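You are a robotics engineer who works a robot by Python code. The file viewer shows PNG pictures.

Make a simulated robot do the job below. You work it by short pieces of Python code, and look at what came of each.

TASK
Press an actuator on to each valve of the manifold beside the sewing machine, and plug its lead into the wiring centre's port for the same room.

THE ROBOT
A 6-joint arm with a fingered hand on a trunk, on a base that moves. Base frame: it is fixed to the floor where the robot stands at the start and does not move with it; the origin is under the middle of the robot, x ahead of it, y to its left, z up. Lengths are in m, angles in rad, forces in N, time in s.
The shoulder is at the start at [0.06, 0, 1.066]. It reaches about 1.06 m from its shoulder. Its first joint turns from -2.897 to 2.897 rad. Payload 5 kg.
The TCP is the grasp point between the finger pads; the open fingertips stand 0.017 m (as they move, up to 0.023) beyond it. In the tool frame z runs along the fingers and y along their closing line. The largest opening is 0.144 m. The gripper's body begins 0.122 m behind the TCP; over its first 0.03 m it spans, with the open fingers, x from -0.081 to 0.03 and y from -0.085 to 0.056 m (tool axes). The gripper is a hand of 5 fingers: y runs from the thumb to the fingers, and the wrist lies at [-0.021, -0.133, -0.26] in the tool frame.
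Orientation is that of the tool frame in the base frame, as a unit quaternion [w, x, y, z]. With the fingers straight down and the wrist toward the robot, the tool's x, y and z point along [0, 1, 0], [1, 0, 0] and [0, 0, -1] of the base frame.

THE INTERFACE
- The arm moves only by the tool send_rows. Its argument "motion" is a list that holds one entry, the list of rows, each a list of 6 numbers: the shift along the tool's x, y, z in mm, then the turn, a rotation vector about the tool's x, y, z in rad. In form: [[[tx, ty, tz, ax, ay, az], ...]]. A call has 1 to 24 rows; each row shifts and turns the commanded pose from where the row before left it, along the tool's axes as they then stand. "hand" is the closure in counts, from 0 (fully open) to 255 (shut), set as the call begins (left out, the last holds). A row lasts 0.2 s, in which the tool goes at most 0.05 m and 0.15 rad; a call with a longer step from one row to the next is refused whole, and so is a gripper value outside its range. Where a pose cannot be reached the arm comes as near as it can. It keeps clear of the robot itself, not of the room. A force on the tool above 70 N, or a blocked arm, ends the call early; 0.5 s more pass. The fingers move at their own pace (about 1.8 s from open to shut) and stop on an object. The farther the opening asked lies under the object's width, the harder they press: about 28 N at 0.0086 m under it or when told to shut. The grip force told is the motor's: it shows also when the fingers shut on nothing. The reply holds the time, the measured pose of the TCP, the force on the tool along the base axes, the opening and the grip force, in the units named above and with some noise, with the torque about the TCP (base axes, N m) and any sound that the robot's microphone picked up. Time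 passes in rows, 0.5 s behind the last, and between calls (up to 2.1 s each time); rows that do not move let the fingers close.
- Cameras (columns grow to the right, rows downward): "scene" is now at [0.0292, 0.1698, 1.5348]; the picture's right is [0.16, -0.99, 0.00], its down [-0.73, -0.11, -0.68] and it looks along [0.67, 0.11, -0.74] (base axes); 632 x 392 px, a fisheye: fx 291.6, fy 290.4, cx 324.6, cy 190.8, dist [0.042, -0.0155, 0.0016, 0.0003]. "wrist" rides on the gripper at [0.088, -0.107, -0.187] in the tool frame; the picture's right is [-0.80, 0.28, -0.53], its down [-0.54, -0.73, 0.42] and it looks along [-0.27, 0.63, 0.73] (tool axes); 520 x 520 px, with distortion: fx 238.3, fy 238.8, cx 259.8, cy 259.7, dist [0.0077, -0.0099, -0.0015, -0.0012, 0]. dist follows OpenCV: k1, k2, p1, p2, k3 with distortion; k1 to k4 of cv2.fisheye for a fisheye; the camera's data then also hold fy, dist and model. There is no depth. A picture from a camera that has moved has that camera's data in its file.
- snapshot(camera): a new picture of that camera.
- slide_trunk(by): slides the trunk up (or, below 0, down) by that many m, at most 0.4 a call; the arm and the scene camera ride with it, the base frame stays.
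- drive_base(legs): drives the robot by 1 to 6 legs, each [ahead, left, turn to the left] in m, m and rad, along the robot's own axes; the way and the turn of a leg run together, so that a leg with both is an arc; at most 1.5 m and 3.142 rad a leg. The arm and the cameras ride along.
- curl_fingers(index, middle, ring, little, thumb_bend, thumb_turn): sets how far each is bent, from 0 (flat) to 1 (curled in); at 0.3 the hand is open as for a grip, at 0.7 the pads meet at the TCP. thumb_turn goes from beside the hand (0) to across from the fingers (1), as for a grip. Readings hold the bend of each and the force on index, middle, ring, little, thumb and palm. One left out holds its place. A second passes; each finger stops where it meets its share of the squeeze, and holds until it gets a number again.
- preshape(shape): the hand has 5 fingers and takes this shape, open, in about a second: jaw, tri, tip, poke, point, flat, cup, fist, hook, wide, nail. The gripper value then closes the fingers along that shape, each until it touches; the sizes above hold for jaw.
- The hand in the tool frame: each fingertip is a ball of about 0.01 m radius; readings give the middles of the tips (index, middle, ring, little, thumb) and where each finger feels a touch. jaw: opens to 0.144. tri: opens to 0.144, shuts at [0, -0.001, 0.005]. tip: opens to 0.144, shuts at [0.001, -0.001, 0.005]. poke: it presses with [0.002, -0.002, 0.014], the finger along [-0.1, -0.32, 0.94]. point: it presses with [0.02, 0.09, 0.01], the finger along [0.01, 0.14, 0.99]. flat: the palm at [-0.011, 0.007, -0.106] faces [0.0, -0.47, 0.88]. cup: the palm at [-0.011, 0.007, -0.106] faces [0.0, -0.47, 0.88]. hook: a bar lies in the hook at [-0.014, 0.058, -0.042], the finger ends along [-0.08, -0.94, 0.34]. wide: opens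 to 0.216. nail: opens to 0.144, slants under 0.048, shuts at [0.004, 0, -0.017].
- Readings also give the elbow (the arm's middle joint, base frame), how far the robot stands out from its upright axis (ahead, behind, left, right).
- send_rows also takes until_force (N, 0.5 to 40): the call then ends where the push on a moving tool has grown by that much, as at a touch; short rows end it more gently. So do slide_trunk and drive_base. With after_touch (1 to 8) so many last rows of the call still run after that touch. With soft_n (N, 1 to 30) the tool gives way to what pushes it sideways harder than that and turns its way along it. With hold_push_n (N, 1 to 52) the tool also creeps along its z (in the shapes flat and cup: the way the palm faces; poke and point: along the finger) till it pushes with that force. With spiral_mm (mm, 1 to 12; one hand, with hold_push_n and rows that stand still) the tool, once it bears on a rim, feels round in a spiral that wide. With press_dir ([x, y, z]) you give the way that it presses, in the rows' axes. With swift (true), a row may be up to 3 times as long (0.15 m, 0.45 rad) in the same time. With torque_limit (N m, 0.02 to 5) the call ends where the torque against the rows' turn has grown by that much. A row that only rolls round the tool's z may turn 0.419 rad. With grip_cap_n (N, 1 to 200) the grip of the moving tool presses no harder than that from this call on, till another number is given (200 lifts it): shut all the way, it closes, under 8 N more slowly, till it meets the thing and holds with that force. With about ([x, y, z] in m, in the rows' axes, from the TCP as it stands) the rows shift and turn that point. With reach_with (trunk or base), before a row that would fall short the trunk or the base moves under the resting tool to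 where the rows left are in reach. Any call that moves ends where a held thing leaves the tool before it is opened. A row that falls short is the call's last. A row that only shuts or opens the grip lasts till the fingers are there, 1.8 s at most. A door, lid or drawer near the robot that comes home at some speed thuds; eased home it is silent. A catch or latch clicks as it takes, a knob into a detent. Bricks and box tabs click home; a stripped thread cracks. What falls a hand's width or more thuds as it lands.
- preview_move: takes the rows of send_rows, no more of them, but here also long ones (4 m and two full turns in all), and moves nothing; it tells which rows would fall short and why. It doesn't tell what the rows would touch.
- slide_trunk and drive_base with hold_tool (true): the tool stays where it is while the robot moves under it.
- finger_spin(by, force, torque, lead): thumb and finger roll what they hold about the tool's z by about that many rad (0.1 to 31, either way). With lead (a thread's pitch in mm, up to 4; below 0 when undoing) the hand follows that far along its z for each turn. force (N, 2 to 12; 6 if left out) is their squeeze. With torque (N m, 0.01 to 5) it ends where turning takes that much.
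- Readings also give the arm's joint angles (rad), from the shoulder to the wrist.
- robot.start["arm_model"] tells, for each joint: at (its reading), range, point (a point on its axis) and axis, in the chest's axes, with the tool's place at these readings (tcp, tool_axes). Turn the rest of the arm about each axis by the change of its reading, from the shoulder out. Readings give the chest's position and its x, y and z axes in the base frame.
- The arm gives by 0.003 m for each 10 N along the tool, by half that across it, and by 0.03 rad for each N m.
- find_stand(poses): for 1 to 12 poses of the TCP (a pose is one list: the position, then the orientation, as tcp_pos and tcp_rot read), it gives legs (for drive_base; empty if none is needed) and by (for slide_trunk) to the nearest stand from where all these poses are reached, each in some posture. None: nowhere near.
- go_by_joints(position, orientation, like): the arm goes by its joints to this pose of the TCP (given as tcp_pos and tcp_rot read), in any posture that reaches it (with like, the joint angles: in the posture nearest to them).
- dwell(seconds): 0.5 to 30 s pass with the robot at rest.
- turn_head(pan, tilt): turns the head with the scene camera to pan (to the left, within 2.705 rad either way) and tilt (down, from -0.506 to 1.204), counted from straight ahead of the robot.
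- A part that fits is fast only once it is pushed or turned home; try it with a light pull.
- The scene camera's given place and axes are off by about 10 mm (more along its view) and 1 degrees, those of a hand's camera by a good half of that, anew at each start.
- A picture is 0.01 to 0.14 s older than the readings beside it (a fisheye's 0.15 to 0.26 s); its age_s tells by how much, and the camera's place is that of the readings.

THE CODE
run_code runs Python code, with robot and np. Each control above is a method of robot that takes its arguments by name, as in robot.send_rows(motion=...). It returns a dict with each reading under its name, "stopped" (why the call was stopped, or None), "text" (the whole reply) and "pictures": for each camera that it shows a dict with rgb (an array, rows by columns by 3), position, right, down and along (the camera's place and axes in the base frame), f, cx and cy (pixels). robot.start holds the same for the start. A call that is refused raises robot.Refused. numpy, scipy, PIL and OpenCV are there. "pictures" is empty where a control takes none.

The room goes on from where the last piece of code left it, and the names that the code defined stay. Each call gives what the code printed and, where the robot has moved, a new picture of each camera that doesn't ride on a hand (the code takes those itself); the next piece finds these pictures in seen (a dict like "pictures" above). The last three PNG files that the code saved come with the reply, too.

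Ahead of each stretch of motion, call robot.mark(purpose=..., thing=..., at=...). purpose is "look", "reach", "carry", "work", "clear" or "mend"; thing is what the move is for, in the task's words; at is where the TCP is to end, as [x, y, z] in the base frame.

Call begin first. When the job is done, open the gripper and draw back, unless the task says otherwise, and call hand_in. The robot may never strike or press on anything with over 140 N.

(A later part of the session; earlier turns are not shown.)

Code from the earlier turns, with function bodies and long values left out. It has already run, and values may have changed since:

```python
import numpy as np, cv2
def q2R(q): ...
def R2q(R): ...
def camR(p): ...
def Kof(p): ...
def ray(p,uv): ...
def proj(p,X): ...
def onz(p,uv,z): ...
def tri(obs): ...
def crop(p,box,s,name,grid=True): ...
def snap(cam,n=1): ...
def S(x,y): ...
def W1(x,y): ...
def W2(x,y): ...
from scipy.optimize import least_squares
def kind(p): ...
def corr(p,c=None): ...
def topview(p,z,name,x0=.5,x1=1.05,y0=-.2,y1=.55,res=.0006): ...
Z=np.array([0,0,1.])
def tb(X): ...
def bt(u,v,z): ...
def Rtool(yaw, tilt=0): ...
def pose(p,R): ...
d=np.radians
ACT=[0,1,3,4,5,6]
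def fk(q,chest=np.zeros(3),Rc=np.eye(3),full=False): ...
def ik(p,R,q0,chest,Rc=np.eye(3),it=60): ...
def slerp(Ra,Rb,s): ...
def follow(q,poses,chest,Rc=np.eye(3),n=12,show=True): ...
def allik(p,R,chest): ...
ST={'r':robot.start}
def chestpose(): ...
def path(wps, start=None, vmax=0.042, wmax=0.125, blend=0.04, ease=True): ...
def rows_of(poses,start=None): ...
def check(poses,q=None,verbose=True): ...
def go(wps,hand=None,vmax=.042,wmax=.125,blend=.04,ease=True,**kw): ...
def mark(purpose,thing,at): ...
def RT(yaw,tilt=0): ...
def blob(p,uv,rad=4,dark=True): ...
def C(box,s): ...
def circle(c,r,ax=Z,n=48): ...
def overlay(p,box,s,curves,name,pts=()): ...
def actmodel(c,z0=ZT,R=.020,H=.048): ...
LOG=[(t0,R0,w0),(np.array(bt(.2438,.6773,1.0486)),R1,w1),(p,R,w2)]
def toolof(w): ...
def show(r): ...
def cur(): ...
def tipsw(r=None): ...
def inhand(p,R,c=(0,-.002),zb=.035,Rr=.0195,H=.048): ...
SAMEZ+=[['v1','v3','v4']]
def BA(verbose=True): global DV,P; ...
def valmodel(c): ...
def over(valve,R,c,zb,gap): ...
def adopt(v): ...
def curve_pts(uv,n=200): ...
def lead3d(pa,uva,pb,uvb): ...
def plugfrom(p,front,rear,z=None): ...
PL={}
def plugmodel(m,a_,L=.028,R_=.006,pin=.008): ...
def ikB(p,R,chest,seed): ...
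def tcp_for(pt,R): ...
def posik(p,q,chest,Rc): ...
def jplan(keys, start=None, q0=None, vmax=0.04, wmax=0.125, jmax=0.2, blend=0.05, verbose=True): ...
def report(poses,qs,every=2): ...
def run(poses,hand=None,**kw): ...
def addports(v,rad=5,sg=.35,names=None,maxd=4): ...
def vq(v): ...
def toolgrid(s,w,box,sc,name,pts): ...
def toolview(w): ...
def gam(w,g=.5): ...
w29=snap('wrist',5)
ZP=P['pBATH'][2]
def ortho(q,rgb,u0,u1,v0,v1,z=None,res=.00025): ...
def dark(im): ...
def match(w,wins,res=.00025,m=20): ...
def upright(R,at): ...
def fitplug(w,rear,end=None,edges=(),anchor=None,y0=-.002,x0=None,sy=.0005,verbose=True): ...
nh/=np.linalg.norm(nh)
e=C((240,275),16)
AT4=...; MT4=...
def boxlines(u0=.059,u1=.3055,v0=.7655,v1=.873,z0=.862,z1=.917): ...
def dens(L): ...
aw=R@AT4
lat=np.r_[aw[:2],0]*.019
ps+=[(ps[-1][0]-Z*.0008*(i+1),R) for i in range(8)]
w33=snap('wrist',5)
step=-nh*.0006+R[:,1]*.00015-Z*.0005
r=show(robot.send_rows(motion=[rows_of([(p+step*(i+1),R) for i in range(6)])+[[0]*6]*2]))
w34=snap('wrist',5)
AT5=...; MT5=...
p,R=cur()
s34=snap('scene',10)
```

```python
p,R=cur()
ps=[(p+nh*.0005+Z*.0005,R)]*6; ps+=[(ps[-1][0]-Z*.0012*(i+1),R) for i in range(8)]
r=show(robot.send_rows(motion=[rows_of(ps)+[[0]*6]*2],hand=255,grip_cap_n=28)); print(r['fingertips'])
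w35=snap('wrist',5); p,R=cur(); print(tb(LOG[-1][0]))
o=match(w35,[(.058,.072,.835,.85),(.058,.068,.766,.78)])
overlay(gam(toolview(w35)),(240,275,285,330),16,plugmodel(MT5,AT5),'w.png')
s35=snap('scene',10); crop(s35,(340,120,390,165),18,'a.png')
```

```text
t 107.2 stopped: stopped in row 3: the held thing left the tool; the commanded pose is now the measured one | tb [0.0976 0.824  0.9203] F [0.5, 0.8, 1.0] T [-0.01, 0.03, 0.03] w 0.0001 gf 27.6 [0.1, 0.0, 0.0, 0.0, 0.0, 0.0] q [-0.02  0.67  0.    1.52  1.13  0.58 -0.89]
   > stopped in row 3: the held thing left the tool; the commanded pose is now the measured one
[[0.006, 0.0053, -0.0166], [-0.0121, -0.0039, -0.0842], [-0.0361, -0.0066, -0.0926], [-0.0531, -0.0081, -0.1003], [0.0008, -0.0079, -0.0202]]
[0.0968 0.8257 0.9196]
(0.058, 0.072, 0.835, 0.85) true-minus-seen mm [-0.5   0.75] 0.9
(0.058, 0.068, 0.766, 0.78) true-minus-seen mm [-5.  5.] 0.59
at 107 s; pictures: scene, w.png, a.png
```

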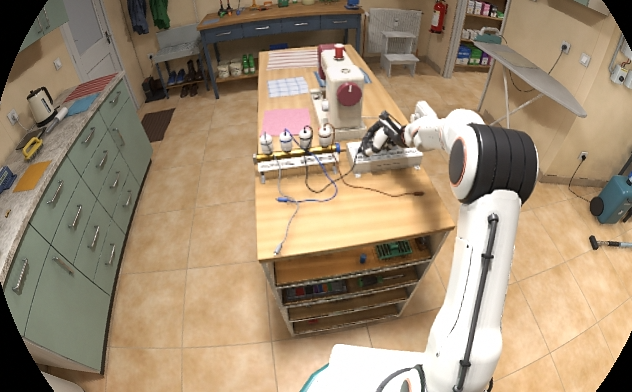

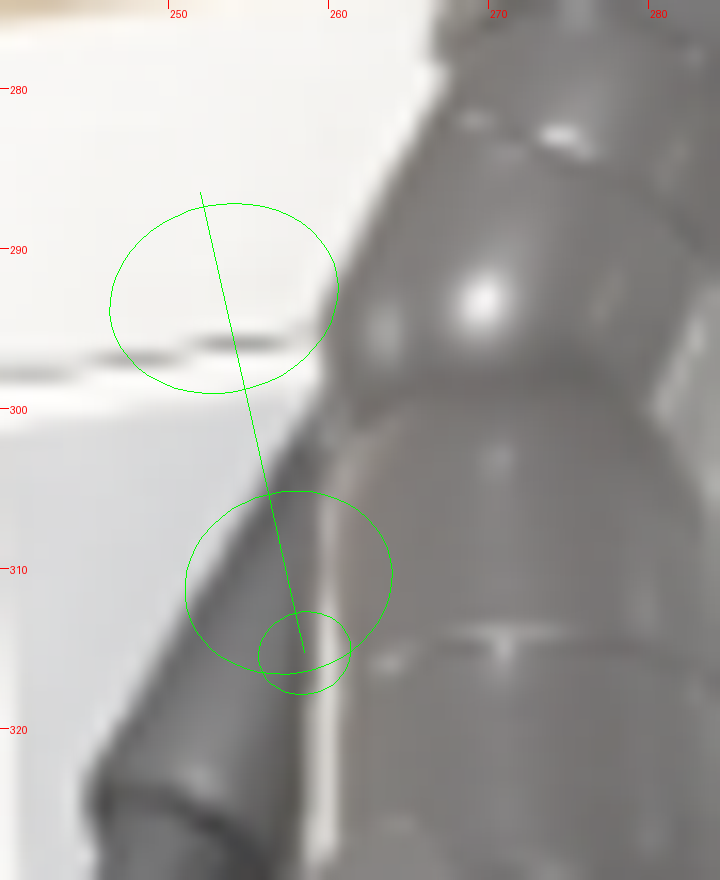

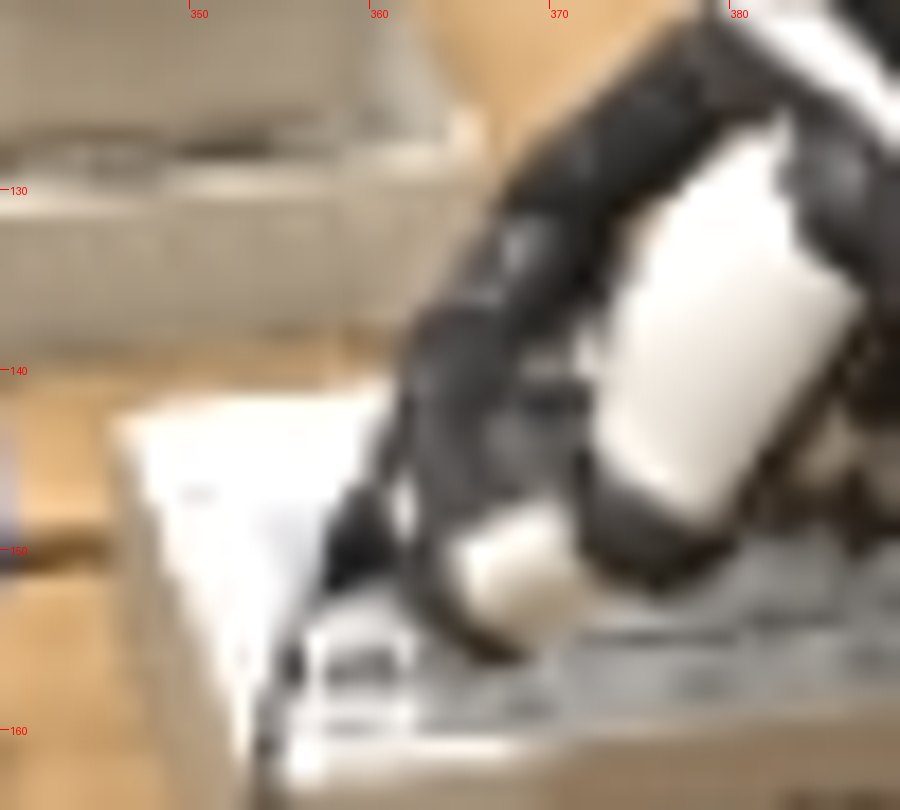

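```python
crop(w35,(120,220,360,480),4,'w.png'); crop(s35,(250,110,440,230),6.5,'a.png')
```

```text
at 107 s; pictures: w.png, a.png
```

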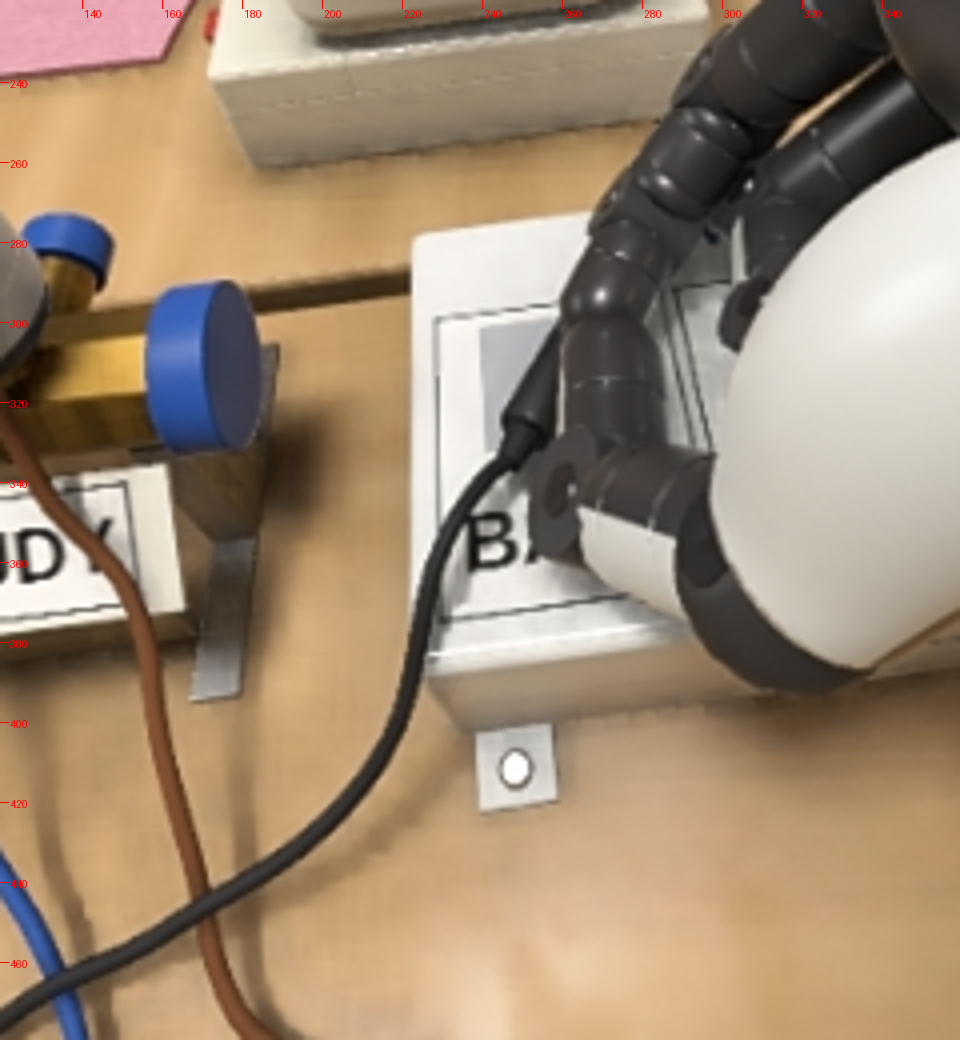

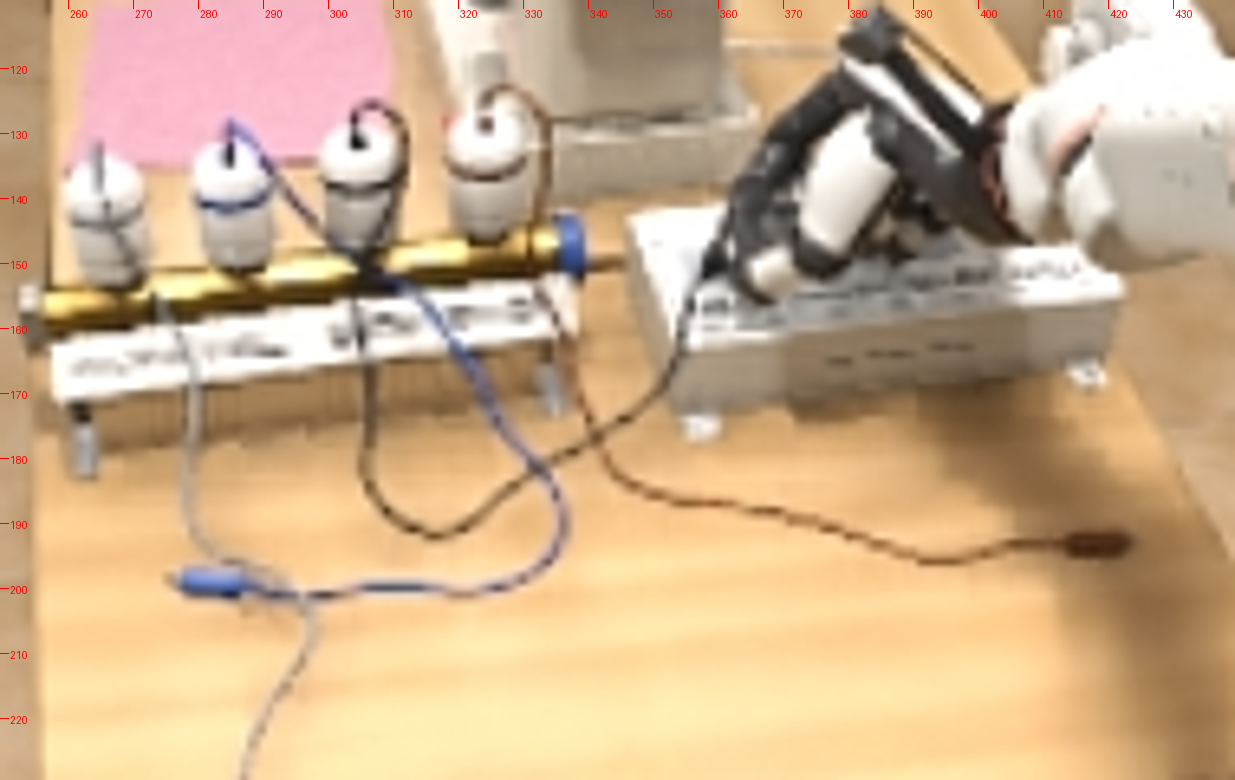

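```python
q_=corr(w35); rr=onz(q_,(251.6,326),ZP+.006); e1,e2=onz(q_,[(245.6,322),(258.5,301.5)],ZP+.006); a_=(e2-e1)/np.linalg.norm(e2-e1); m=rr+a_*.014
print(tb(m),tb(a_),np.degrees(np.arctan2(tb(a_)[1],tb(a_)[0])))
overlay(w35,(230,280,290,345),11,plugmodel(m,a_),'w.png')
qt=corr(toolview(w29))
for nm,uv,x in[('DIP',(279,276),.005),('PIP',(295,256),.007),('MCP',(343,212),.012),('thumbMCP',(308,378),.008)]:
    dd=ray(qt,uv); print(nm,(qt['position']+dd*(x-qt['position'][0])/dd[0]).round(3))
print('cap face',tri([(corr(w35),(176.5,311.5)),(vq('w0'),W1(393,345)),(vq('w1'),(22,186))]))
X,_=tri([(corr(w35),(176.5,311.5)),(vq('w0'),W1(393,345)),(vq('w1'),(22,186))]); print(tb(X))
```

```text
[0.0944 0.8198 0.923 ] [0.5674 0.8235 0.    ] 55.432757224248654
DIP [ 0.005  0.027 -0.021]
PIP [ 0.007  0.038 -0.043]
MCP [ 0.012  0.043 -0.101]
thumbMCP [ 0.008 -0.069 -0.085]
cap face (array([0.7820619 , 0.25539808, 0.938485  ]), [array([-1.2,  0.5]), array([0.5, 0.5]), array([ 0.2, -0.5])])
[0.0232 0.8224 0.9385]
at 107 s; pictures: w.png
```

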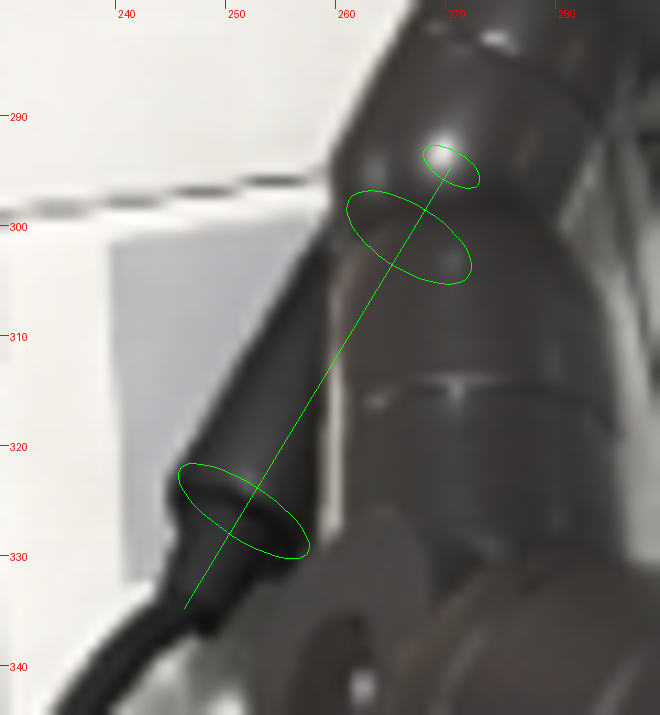

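```python
chest,Rc=chestpose()
for th in(0,20,30,40,53):
    R_=RT(55,-th); print(th,[s[ACT].round(2).tolist() for s in allik(tcp_for(m,R_),R_,chest)])
for yw in(-30,-35,-45):
  for tl in(37,50,60):
    R_=RT(yw,tl); print('corner',yw,tl,[s[ACT].round(2).tolist() for s in allik(tcp_for(bt(.31,.762,.897),R_),R_,chest)])
```

```text
0 [[-0.07, 1.03, 0.75, -2.08, -1.42, 2.12], [-0.07, 1.03, 0.75, 0.25, 1.42, -1.83]]
20 [[-0.12, 0.74, 1.28, -2.15, -0.83, 1.56], [-0.12, 0.74, 1.28, 0.55, 0.83, -2.01]]
30 [[-0.14, 0.65, 1.46, -2.04, -0.59, 1.22], [-0.14, 0.65, 1.46, 0.8, 0.59, -2.23]]
40 [[-0.17, 0.59, 1.62, -1.66, -0.4, 0.65], [-0.17, 0.59, 1.62, 1.28, 0.4, -2.69]]
53 [[-0.2, 0.56, 1.77, -0.72, -0.41, -0.39], [-0.2, 0.56, 1.77, 2.21, 0.41, 2.54]]
corner -30 37 [[0.28, 0.77, 1.45, -1.71, -0.7, 2.47], [0.28, 0.77, 1.45, 1.07, 0.7, -1.03]]
corner -30 50 [[0.34, 0.85, 1.42, -1.43, -0.91, 2.43], [0.34, 0.85, 1.42, 1.23, 0.91, -1.19]]
corner -30 60 [[0.37, 0.93, 1.39, -1.26, -1.07, 2.45], [0.37, 0.93, 1.39, 1.3, 1.07, -1.27]]
corner -35 37 [[0.27, 0.73, 1.51, -1.66, -0.6, 2.43], [0.27, 0.73, 1.51, 1.17, 0.6, -1.02]]
corner -35 50 [[0.33, 0.81, 1.51, -1.35, -0.82, 2.35], [0.33, 0.81, 1.51, 1.36, 0.82, -1.22]]
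corner -35 60 [[0.36, 0.88, 1.49, -1.17, -0.99, 2.36], [0.36, 0.88, 1.49, 1.44, 0.99, -1.31]]
corner -45 37 [[0.22, 0.67, 1.62, -1.53, -0.4, 2.33], [0.22, 0.67, 1.62, 1.41, 0.4, -1.01]]
corner -45 50 [[0.28, 0.73, 1.65, -1.13, -0.65, 2.16], [0.28, 0.73, 1.65, 1.68, 0.65, -1.32]]
corner -45 60 [[0.32, 0.8, 1.65, -0.94, -0.85, 2.16], [0.32, 0.8, 1.65, 1.75, 0.85, -1.43]]
at 107 s; pictures: none, as the robot has not moved
```

```python
PL['black']=(m,a_); TH=40
Rb=RT(55,-TH); g=m-a_*.004; g[2]=ZP+.0115; G=tcp_for(g,Rb)
mark('mend','plug of the black lead',G)
p,R=cur()
r=show(robot.send_rows(motion=[rows_of([(p+Z*.008,R),(p+Z*.022,R),(p+Z*.035,R)])]))
w36=snap('wrist',4); overlay(w36,(200,280,300,390),8,plugmodel(m,a_),'w.png',[P['pBATH']])
poses,qs=jplan([(G+bt(0,-.02,.06),None),(G+Z*.022,Rb,[1.25,.4,-2.65])],wmax=.13); report(poses,qs,3)
```

```text
t 108.4 stopped: None | tb [0.0966 0.8223 0.9554] F [-0.5, -0.9, -0.4] T [0.01, 0.0, -0.01] w 0.0001 gf 28.3 [0.1, 0.0, 0.1, 0.0, 0.1, 0.1] q [-0.02  0.62  0.    1.51  1.03  0.61 -0.78]
  key 1 [-0.17  0.54  1.62  1.15  0.41 -2.56] e0.0000
  rows 16 limits ok qmin [-0.17  0.52  1.51  1.03  0.41 -2.56] qmax [-0.02  0.62  1.62  1.15  0.61 -0.78]
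    0 [0.097 0.821 0.957] x [-0.75  0.26  0.61] z [-0.56  0.23 -0.8 ] minz 0.945 maxv 0.907 [ 1.03  0.61 -0.83]
    3 [0.098 0.816 0.966] x [-0.92  0.04  0.39] z [-0.37  0.23 -0.9 ] minz 0.943 maxv 0.904 [ 1.05  0.57 -1.17]
    6 [0.099 0.814 0.967] x [-0.98 -0.2   0.09] z [-0.14  0.27 -0.95] minz 0.936 maxv 0.901 [ 1.08  0.53 -1.54]
    9 [0.099 0.817 0.961] x [-0.89 -0.4  -0.22] z [ 0.08  0.34 -0.94] minz 0.933 maxv 0.895 [ 1.11  0.48 -1.91]
    12 [0.099 0.823 0.949] x [-0.67 -0.56 -0.49] z [ 0.27  0.44 -0.86] minz 0.932 maxv 0.889 [ 1.13  0.44 -2.28]
    15 [0.099 0.828 0.94 ] x [-0.44 -0.63 -0.64] z [ 0.37  0.53 -0.77] minz 0.928 maxv 0.882 [ 1.15  0.41 -2.56]
at 108 s; pictures: scene, w.png
```

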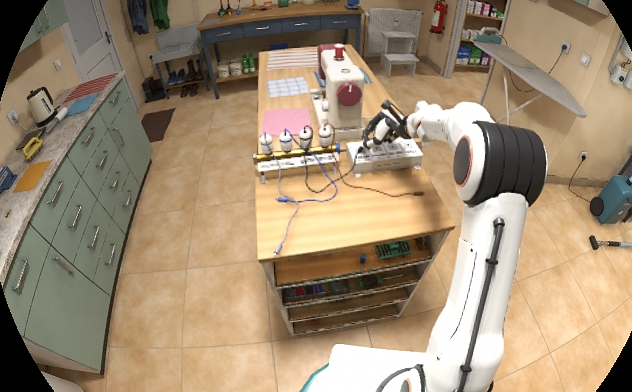

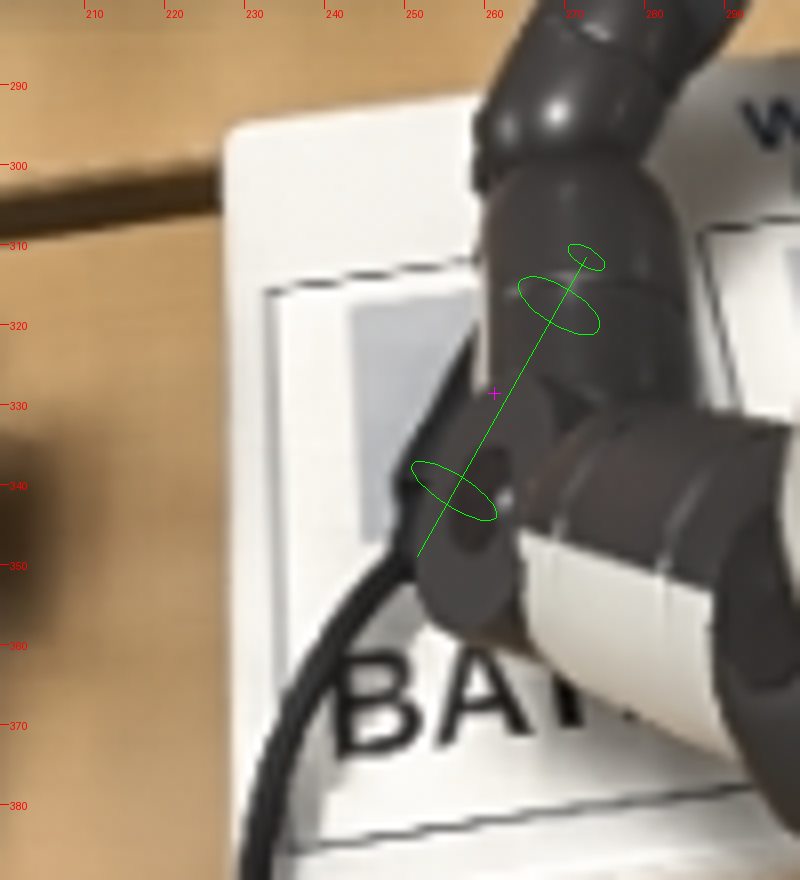

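```python
r=run(poses,hand=212); print(r['fingertips'])
w37=snap('wrist',5); s37=snap('scene',5)
overlay(w37,(0,0,520,520),2,plugmodel(m,a_),'w2.png',[P[n] for n in SAMEZ[0]])
overlay(gam(w37,.7),(200,260,300,370),9,plugmodel(m,a_),'w.png',list(tipsw()[[0,4]])+[P['pBATH']])
```

```text
t 112.7 stopped: None | tb [0.1018 0.8281 0.9394] F [0.0, -0.7, 0.9] T [-0.02, 0.01, 0.02] w 0.0242 gf 0.1 [0.0, 0.0, 0.0, 0.0, 0.1, 0.0] q [-0.16  0.55  0.    1.61  1.14  0.42 -2.56]
   err mm [ 0.8 -2.5 -0.3] rad [-0.002  0.002  0.002]
[[0.0035, 0.0229, -0.0158], [-0.012, -0.0048, -0.0676], [-0.0354, -0.0093, -0.078], [-0.0507, -0.0127, -0.0885], [0.0022, -0.0227, -0.0182]]
at 113 s; pictures: scene, w2.png, w.png
```

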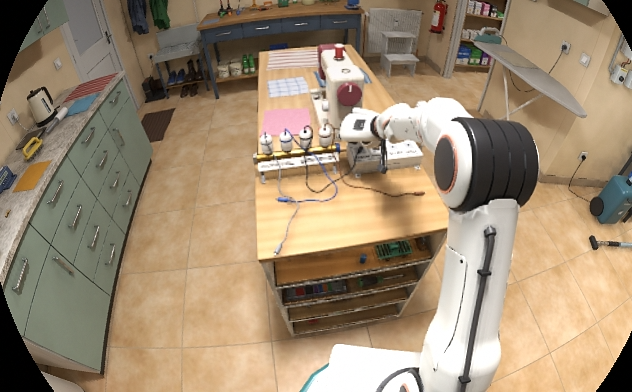

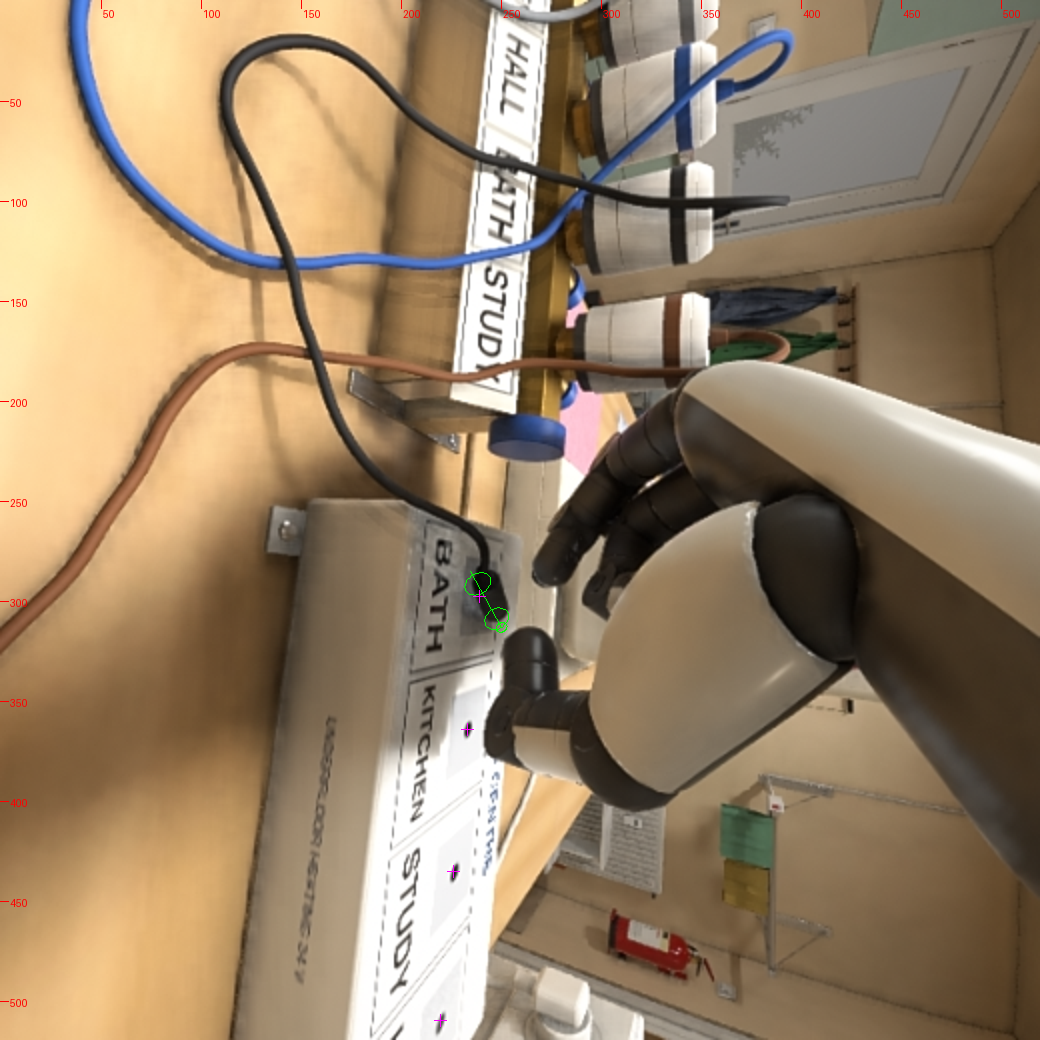

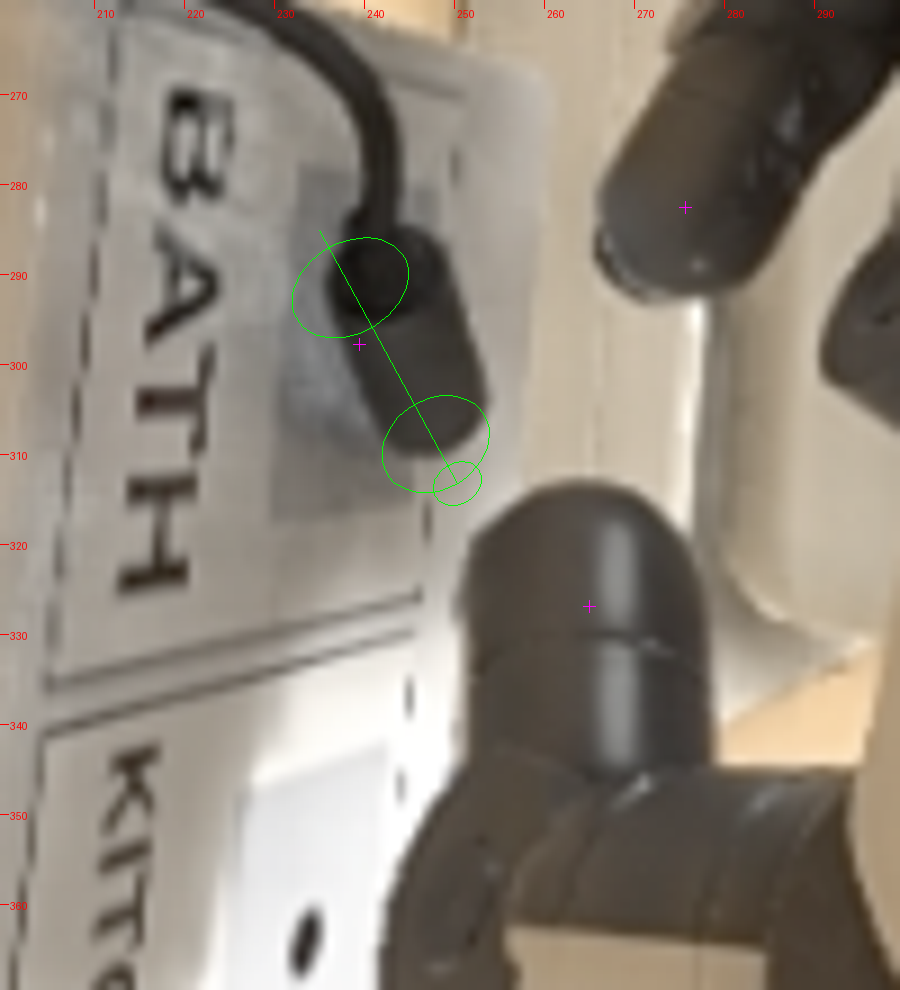

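```python
def viewfix(w,names,rad=6):
    # shift the view so that the seen ports fit (position only, with priors)
    obs=[(P[n],blob(w,proj(corr(w),P[n]),rad)) for n in names]
    s=least_squares(lambda x:np.r_[np.concatenate([(proj(corr(dict(w,position=w['position']+x)),X)-uv)/.3 for X,uv in obs]),x/.001],np.zeros(3),x_scale=.001)
    print('view shift mm',tb(s.x)*1000,s.fun.round(1)); return dict(w,position=w['position']+s.x)
w37f=viewfix(w37,['pKIT','pSTUDY'])
o=match(w36,[(.058,.072,.835,.85),(.058,.068,.766,.78)])
w35f=dict(w35,position=w35['position']+bt(-.0005,.00075,0)); w36f=dict(w36,position=w36['position']+bt(*o[0],0))
def fitworld(obs,m0,a0,extra=None):
    # obs: (view, kind, uv) with kind rear/front/end/tip/edge
    def mk(x):
        t=np.array([np.cos(x[3])*np.cos(x[4]),np.sin(x[3])*np.cos(x[4]),np.sin(x[4])]); return x[:3],t
    def res(x):
        m,at=mk(x); r=[]
        for w,k,uv in obs:
            q=corr(w)
            if k=='edge':
                n=np.cross(ray(q,uv),at); n/=np.linalg.norm(n); r.append((abs(n@(m-q['position']))-.006)/.0004)
            else: r+=list((proj(q,m+at*{'rear':-.014,'front':.014,'end':-.0225,'tip':.022}[k])-uv)/.5)
        if extra: r+=list(extra(m,at))
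        return r
    s=least_squares(res,np.r_[m0,np.arctan2(a0[1],a0[0]),np.arcsin(np.clip(a0[2],-1,1))],x_scale=[.001]*3+[.05]*2); m,at=mk(s.x); t=tb(at)
    print('mid',tb(m),'dir',t,'heading %.1f pitch %.1f'%(np.degrees(np.arctan2(t[1],t[0])),np.degrees(s.x[4])),'tip',tb(m+at*.022),np.round(s.fun,1)); return m,at
e=C((200,260),9); f=C((200,280),8); h=C((230,280),11)
m,a_=fitworld([(w37f,'rear',e(385,275)),(w37f,'front',e(432,408)),(w37f,'edge',e(350,360)),(w37f,'edge',e(470,320)),(w35f,'rear',(251.6,326.3)),(w35f,'edge',h(172,470)),(w35f,'edge',h(310,235)),(w36f,'edge',f(396,480)),(w36f,'edge',f(470,330))],m,a_)
overlay(gam(w37f,.7),(215,270,275,330),14,plugmodel(m,a_),'w.png'); overlay(gam(w35f,.7),(230,280,290,345),11,plugmodel(m,a_),'w2.png')
```

```text
view shift mm [-0.1  0.5 -0.6] [-0.   0.6 -0.  -0.6  0.4  0.3 -0.6]
(0.058, 0.072, 0.835, 0.85) true-minus-seen mm [1.5  0.75] 0.87
(0.058, 0.068, 0.766, 0.78) true-minus-seen mm [-4.5  3.5] 0.52
mid [0.0922 0.8179 0.9253] dir [ 0.46    0.8671 -0.1912] heading 62.1 pitch -11.0 tip [0.1023 0.837  0.9211] [ 0.6  2.1  0.2  0.5  0.1  1.3 -1.1  1.1  0.6 -0.  -1.8 -0.7]
at 113 s; pictures: w.png, w2.png
```

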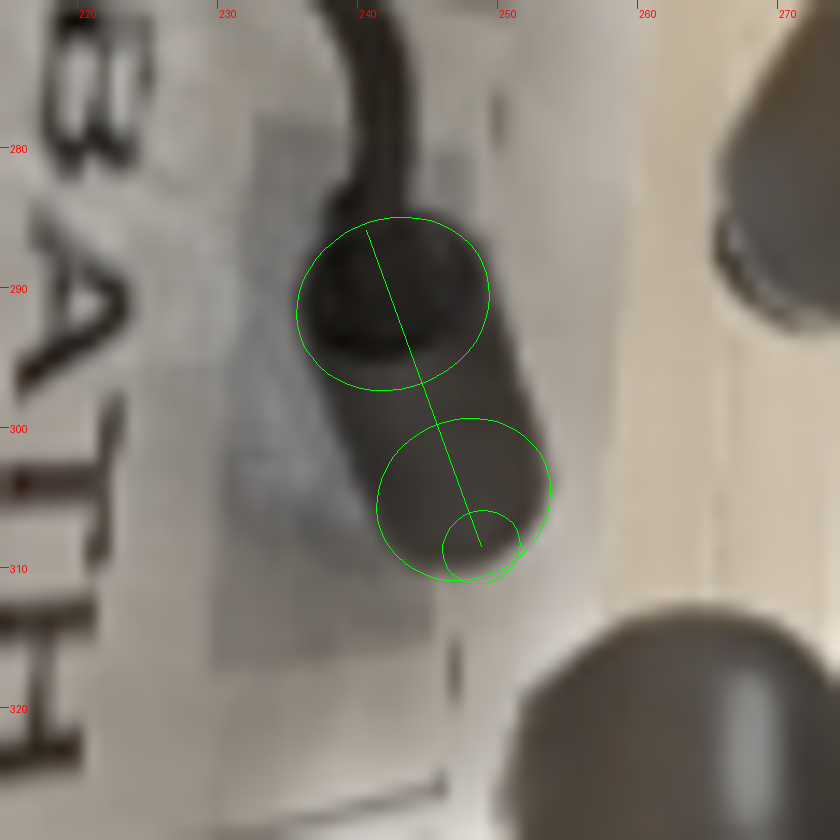

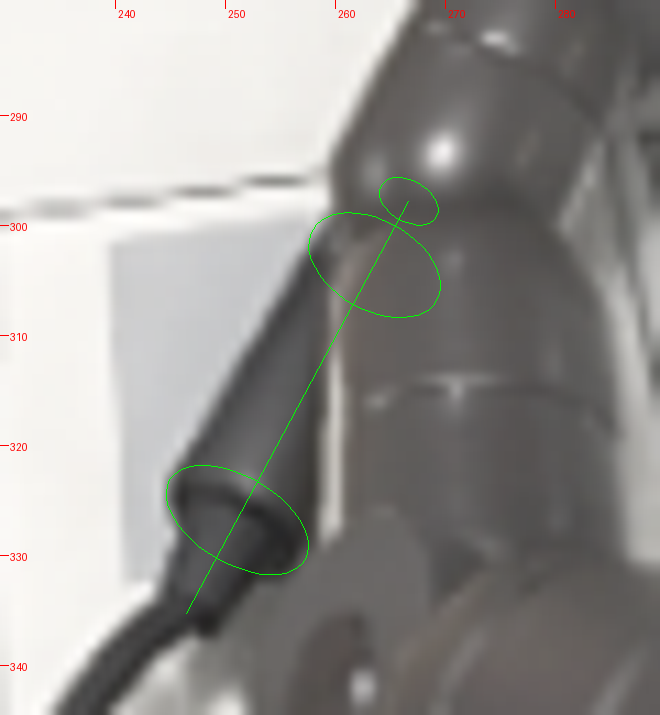

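```python
ST['w']=w37f; PINCH=np.array([.0035,-.0008,-.0165])
Rb=RT(60,-39); g=m-a_*.0055; print(tb(g)); g[2]=ZP+.0115; G=tcp_for(g,Rb)
ps=path([(G+Z*.010,Rb),(G+Z*.004,Rb)],vmax=.01,wmax=.05,blend=.006); check(ps)
r=run(ps)
w38=viewfix(snap('wrist',4),['pKIT','pSTUDY']); ST['w']=w38
overlay(gam(w38,.7),(220,265,300,345),11,plugmodel(m,a_),'w.png',list(tipsw()[[0,4]]))
p,R=cur(); print(tb(p+R@PINCH-g))
```

```text
[0.0897 0.8131 0.9263]
rows 4 ik err 0.0001 jump 0.04 [-0.14  0.58  0.    1.6   1.14  0.52 -2.67]
t 113.8 stopped: None | tb [0.0953 0.8264 0.9241] F [-0.9, -1.5, 2.7] T [0.12, 0.05, 0.01] w 0.0242 gf 0.1 [3.4, 0.0, 0.0, 0.0, 0.0, 0.0] q [-0.14  0.58  0.    1.6   1.16  0.51 -2.68]
   > touch: [[0.003, 0.0578, -0.0412], -, -, -, -]
   err mm [1.4 0.7 2.2] rad [ 0.005 -0.007 -0.003]
view shift mm [ 2.8  3.  -0. ] [ 3.9  4.1 -3.5 -3.1  3.7 -1.6 -0. ]
[0.0025 0.0044 0.0061]
at 114 s; pictures: scene, w.png
```

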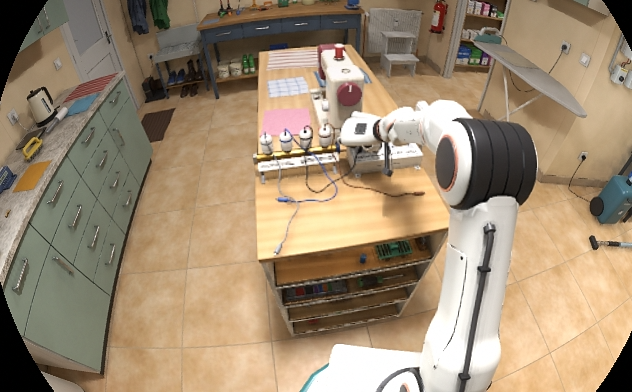

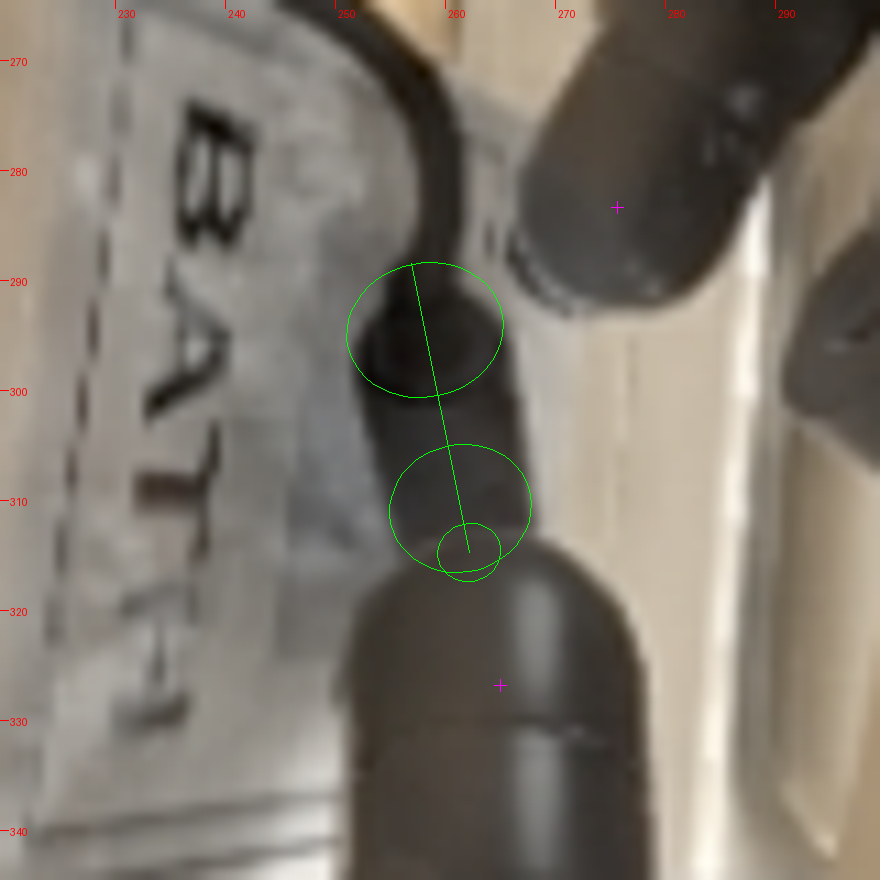

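```python
w38=snap('wrist',4); ST['w']=w38; p,R=cur()
print(tb(p+R@PINCH-g), proj(corr(w38),m-a_*.014), tb(LOG[-1][0]-p))
overlay(gam(w38,.7),(220,265,300,345),11,plugmodel(m,a_),'w.png',list(tipsw()[[0,4]]))
crop(w38,(200,180,330,320),6,'w2.png')
```

```text
[-0.0002  0.0015  0.0061] [259.06214034 298.03573265] [-0.0012  0.001  -0.0019]
at 114 s; pictures: w.png, w2.png
```

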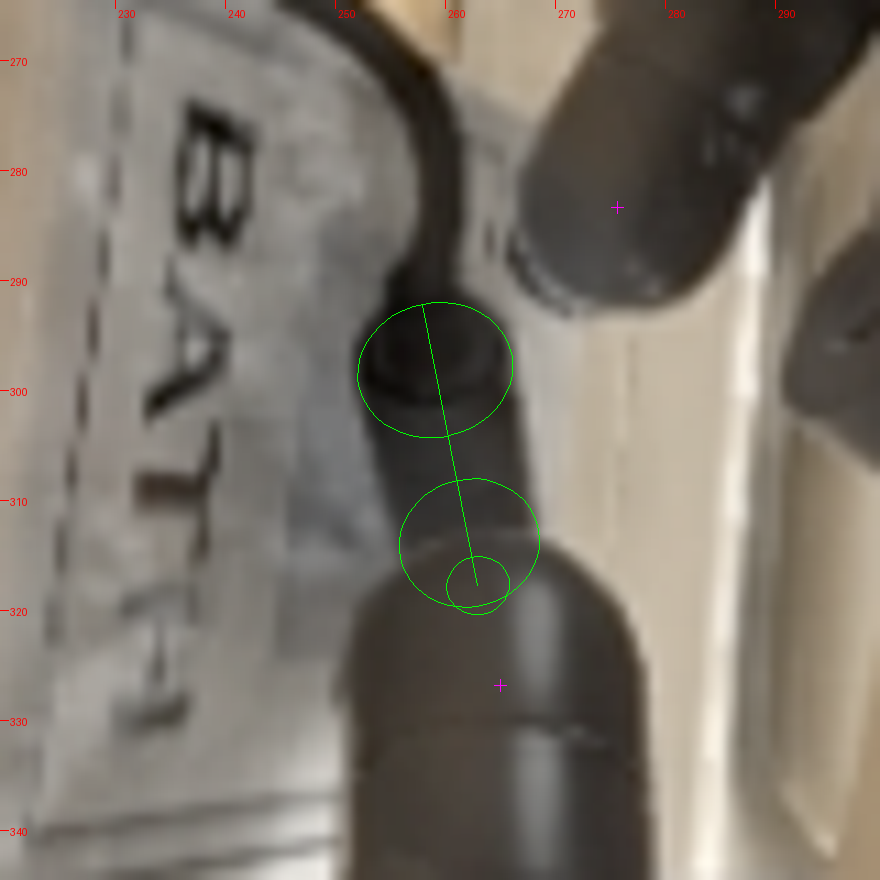

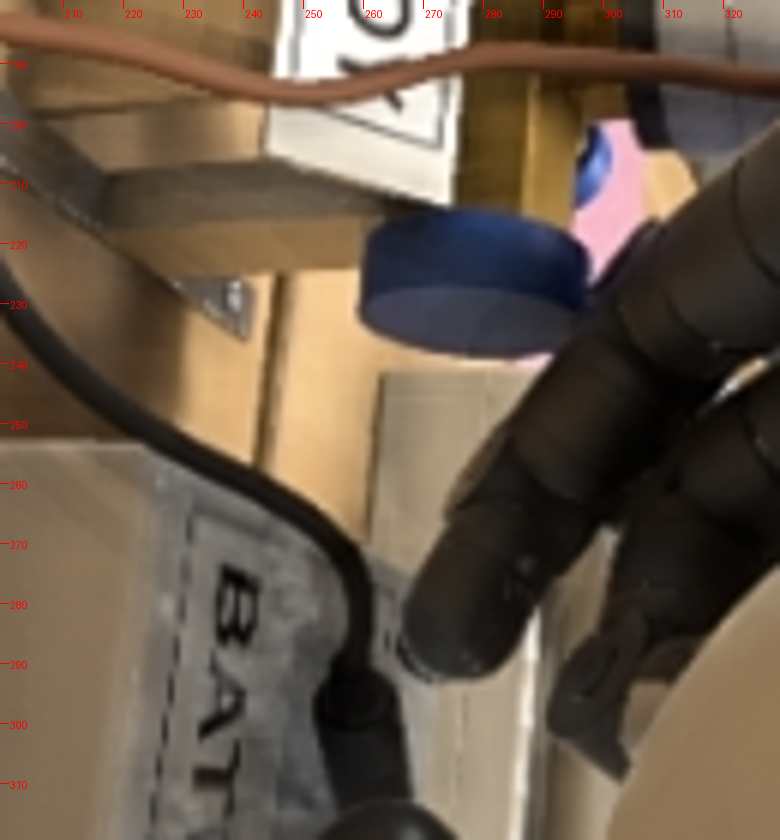

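```python
Rb=RT(52,-40); pin0=p+R@PINCH; tgt=pin0-a_*.0012; tgt[2]=pin0[2]-.0005
ps=path([(tcp_for(tgt,Rb),Rb)],wmax=.07); check(ps)
r=run(ps,hand=223)
p,R=cur()
r=show(robot.send_rows(motion=[rows_of([(p-Z*.0012*(i+1),R) for i in range(9)])],until_force=2)); print(r['fingertips'],tb(tipsw()[[0,4]]))
w39=snap('wrist',4); p,R=cur(); print(tb(p+R@PINCH-g))
overlay(gam(w39,.7),(220,265,300,345),11,plugmodel(m,a_),'w.png',list(tipsw()[[0,4]]))
```

```text
rows 4 ik err 0.0001 jump 0.06 [-0.19  0.55  0.    1.65  1.29  0.33 -2.62]
t 115.0 stopped: None | tb [0.096  0.8241 0.9228] F [1.3, -0.6, 0.6] T [0.12, 0.03, -0.05] w 0.018 gf 0.1 [0.3, 0.1, 0.0, 0.1, 0.0, 0.0] q [-0.19  0.55  0.    1.65  1.26  0.33 -2.59]
   err mm [-0.5  0.3 -0.9] rad [-0.003  0.006  0.003]
t 116.1 stopped: stopped in row 3: the force on the tool changed by as much as was asked; the commanded pose now lies on the row's line, as far along as the tool got | tb [0.0958 0.825  0.9224] F [0.1, 0.0, 1.3] T [0.11, 0.03, -0.03] w 0.0184 gf 0.1 [0.8, 0.0, 0.0, 0.0, 0.1, 0.0] q [-0.19  0.56  0.    1.65  1.26  0.34 -2.59]
   > touch: [[0.0123, 0.0629, -0.049], -, -, -, -]
   > stopped in row 3: the force on the tool changed by as much as was asked; the commanded pose now lies on the row's line, as far along as the tool got
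[[0.0041, 0.0195, -0.0151], [-0.012, -0.0064, -0.0675], [-0.0354, -0.0093, -0.078], [-0.0522, -0.0119, -0.0877], [0.0034, -0.0199, -0.0183]] [[0.0726 0.8269 0.9314]
 [0.1027 0.8015 0.9343]]
[-0.0014  0.001   0.0044]
at 116 s; pictures: scene, w.png
```

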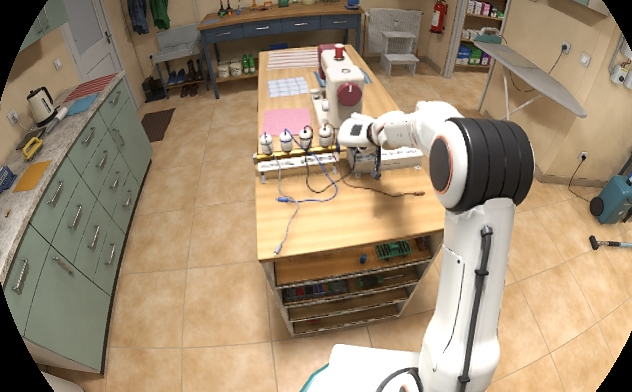

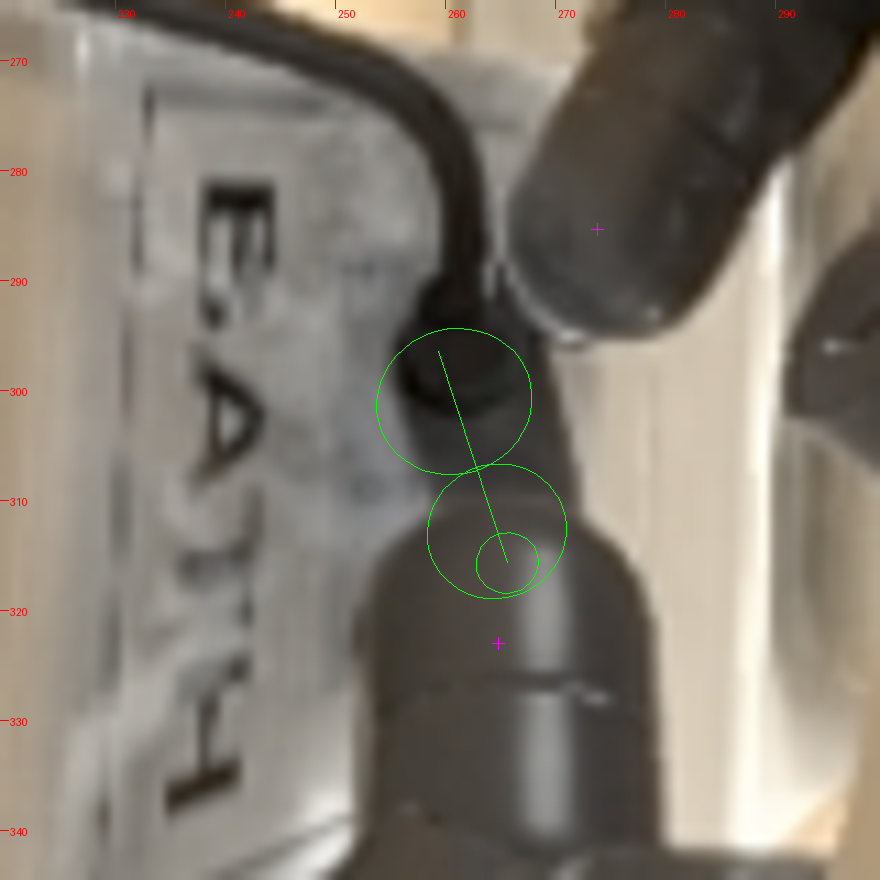

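```python
p,R=cur(); dn=[float(x) for x in R.T@(-Z)]
r=show(robot.send_rows(motion=[[[0]*6]*8],hand=255,grip_cap_n=4,hold_push_n=2.5,press_dir=dn)); print(r['fingertips'],r['bend'],tb(tipsw()[[0,4]]))
w40=snap('wrist',5)
AT=np.array([-np.cos(d(51)),0,np.sin(d(51))]); NT=np.array([AT[2],0,-AT[0]]); B=np.array(r['fingertips'])[[0,4]].mean(0)
overlay(gam(toolview(w40)),(240,275,285,330),16,plugmodel(B+NT*.003+AT*.006,AT),'w.png')
```

```text
t 118.4 stopped: None | tb [0.0958 0.8247 0.9225] F [-0.3, 0.6, 2.1] T [0.05, 0.02, -0.02] w 0.0037 gf 4.0 [4.1, 0.1, 0.1, 0.1, 2.8, 0.0] q [-0.19  0.56  0.    1.65  1.26  0.34 -2.59]
   > mean force: [0.33, -0.16, 2.24]
   > touch: [[0.0055, 0.0049, -0.0066], -, -, -, [0.0063, -0.0084, -0.0083]]
[[0.005, 0.0107, -0.0151], [-0.012, -0.0044, -0.0783], [-0.0354, -0.0077, -0.089], [-0.0525, -0.0101, -0.096], [0.0026, -0.0148, -0.0179]] [0.74, 0.98, 1.0, 1.0, 0.53, 1.0] [[0.079  0.8207 0.931 ]
 [0.0992 0.8051 0.9347]]
at 118 s; pictures: scene, w.png
```

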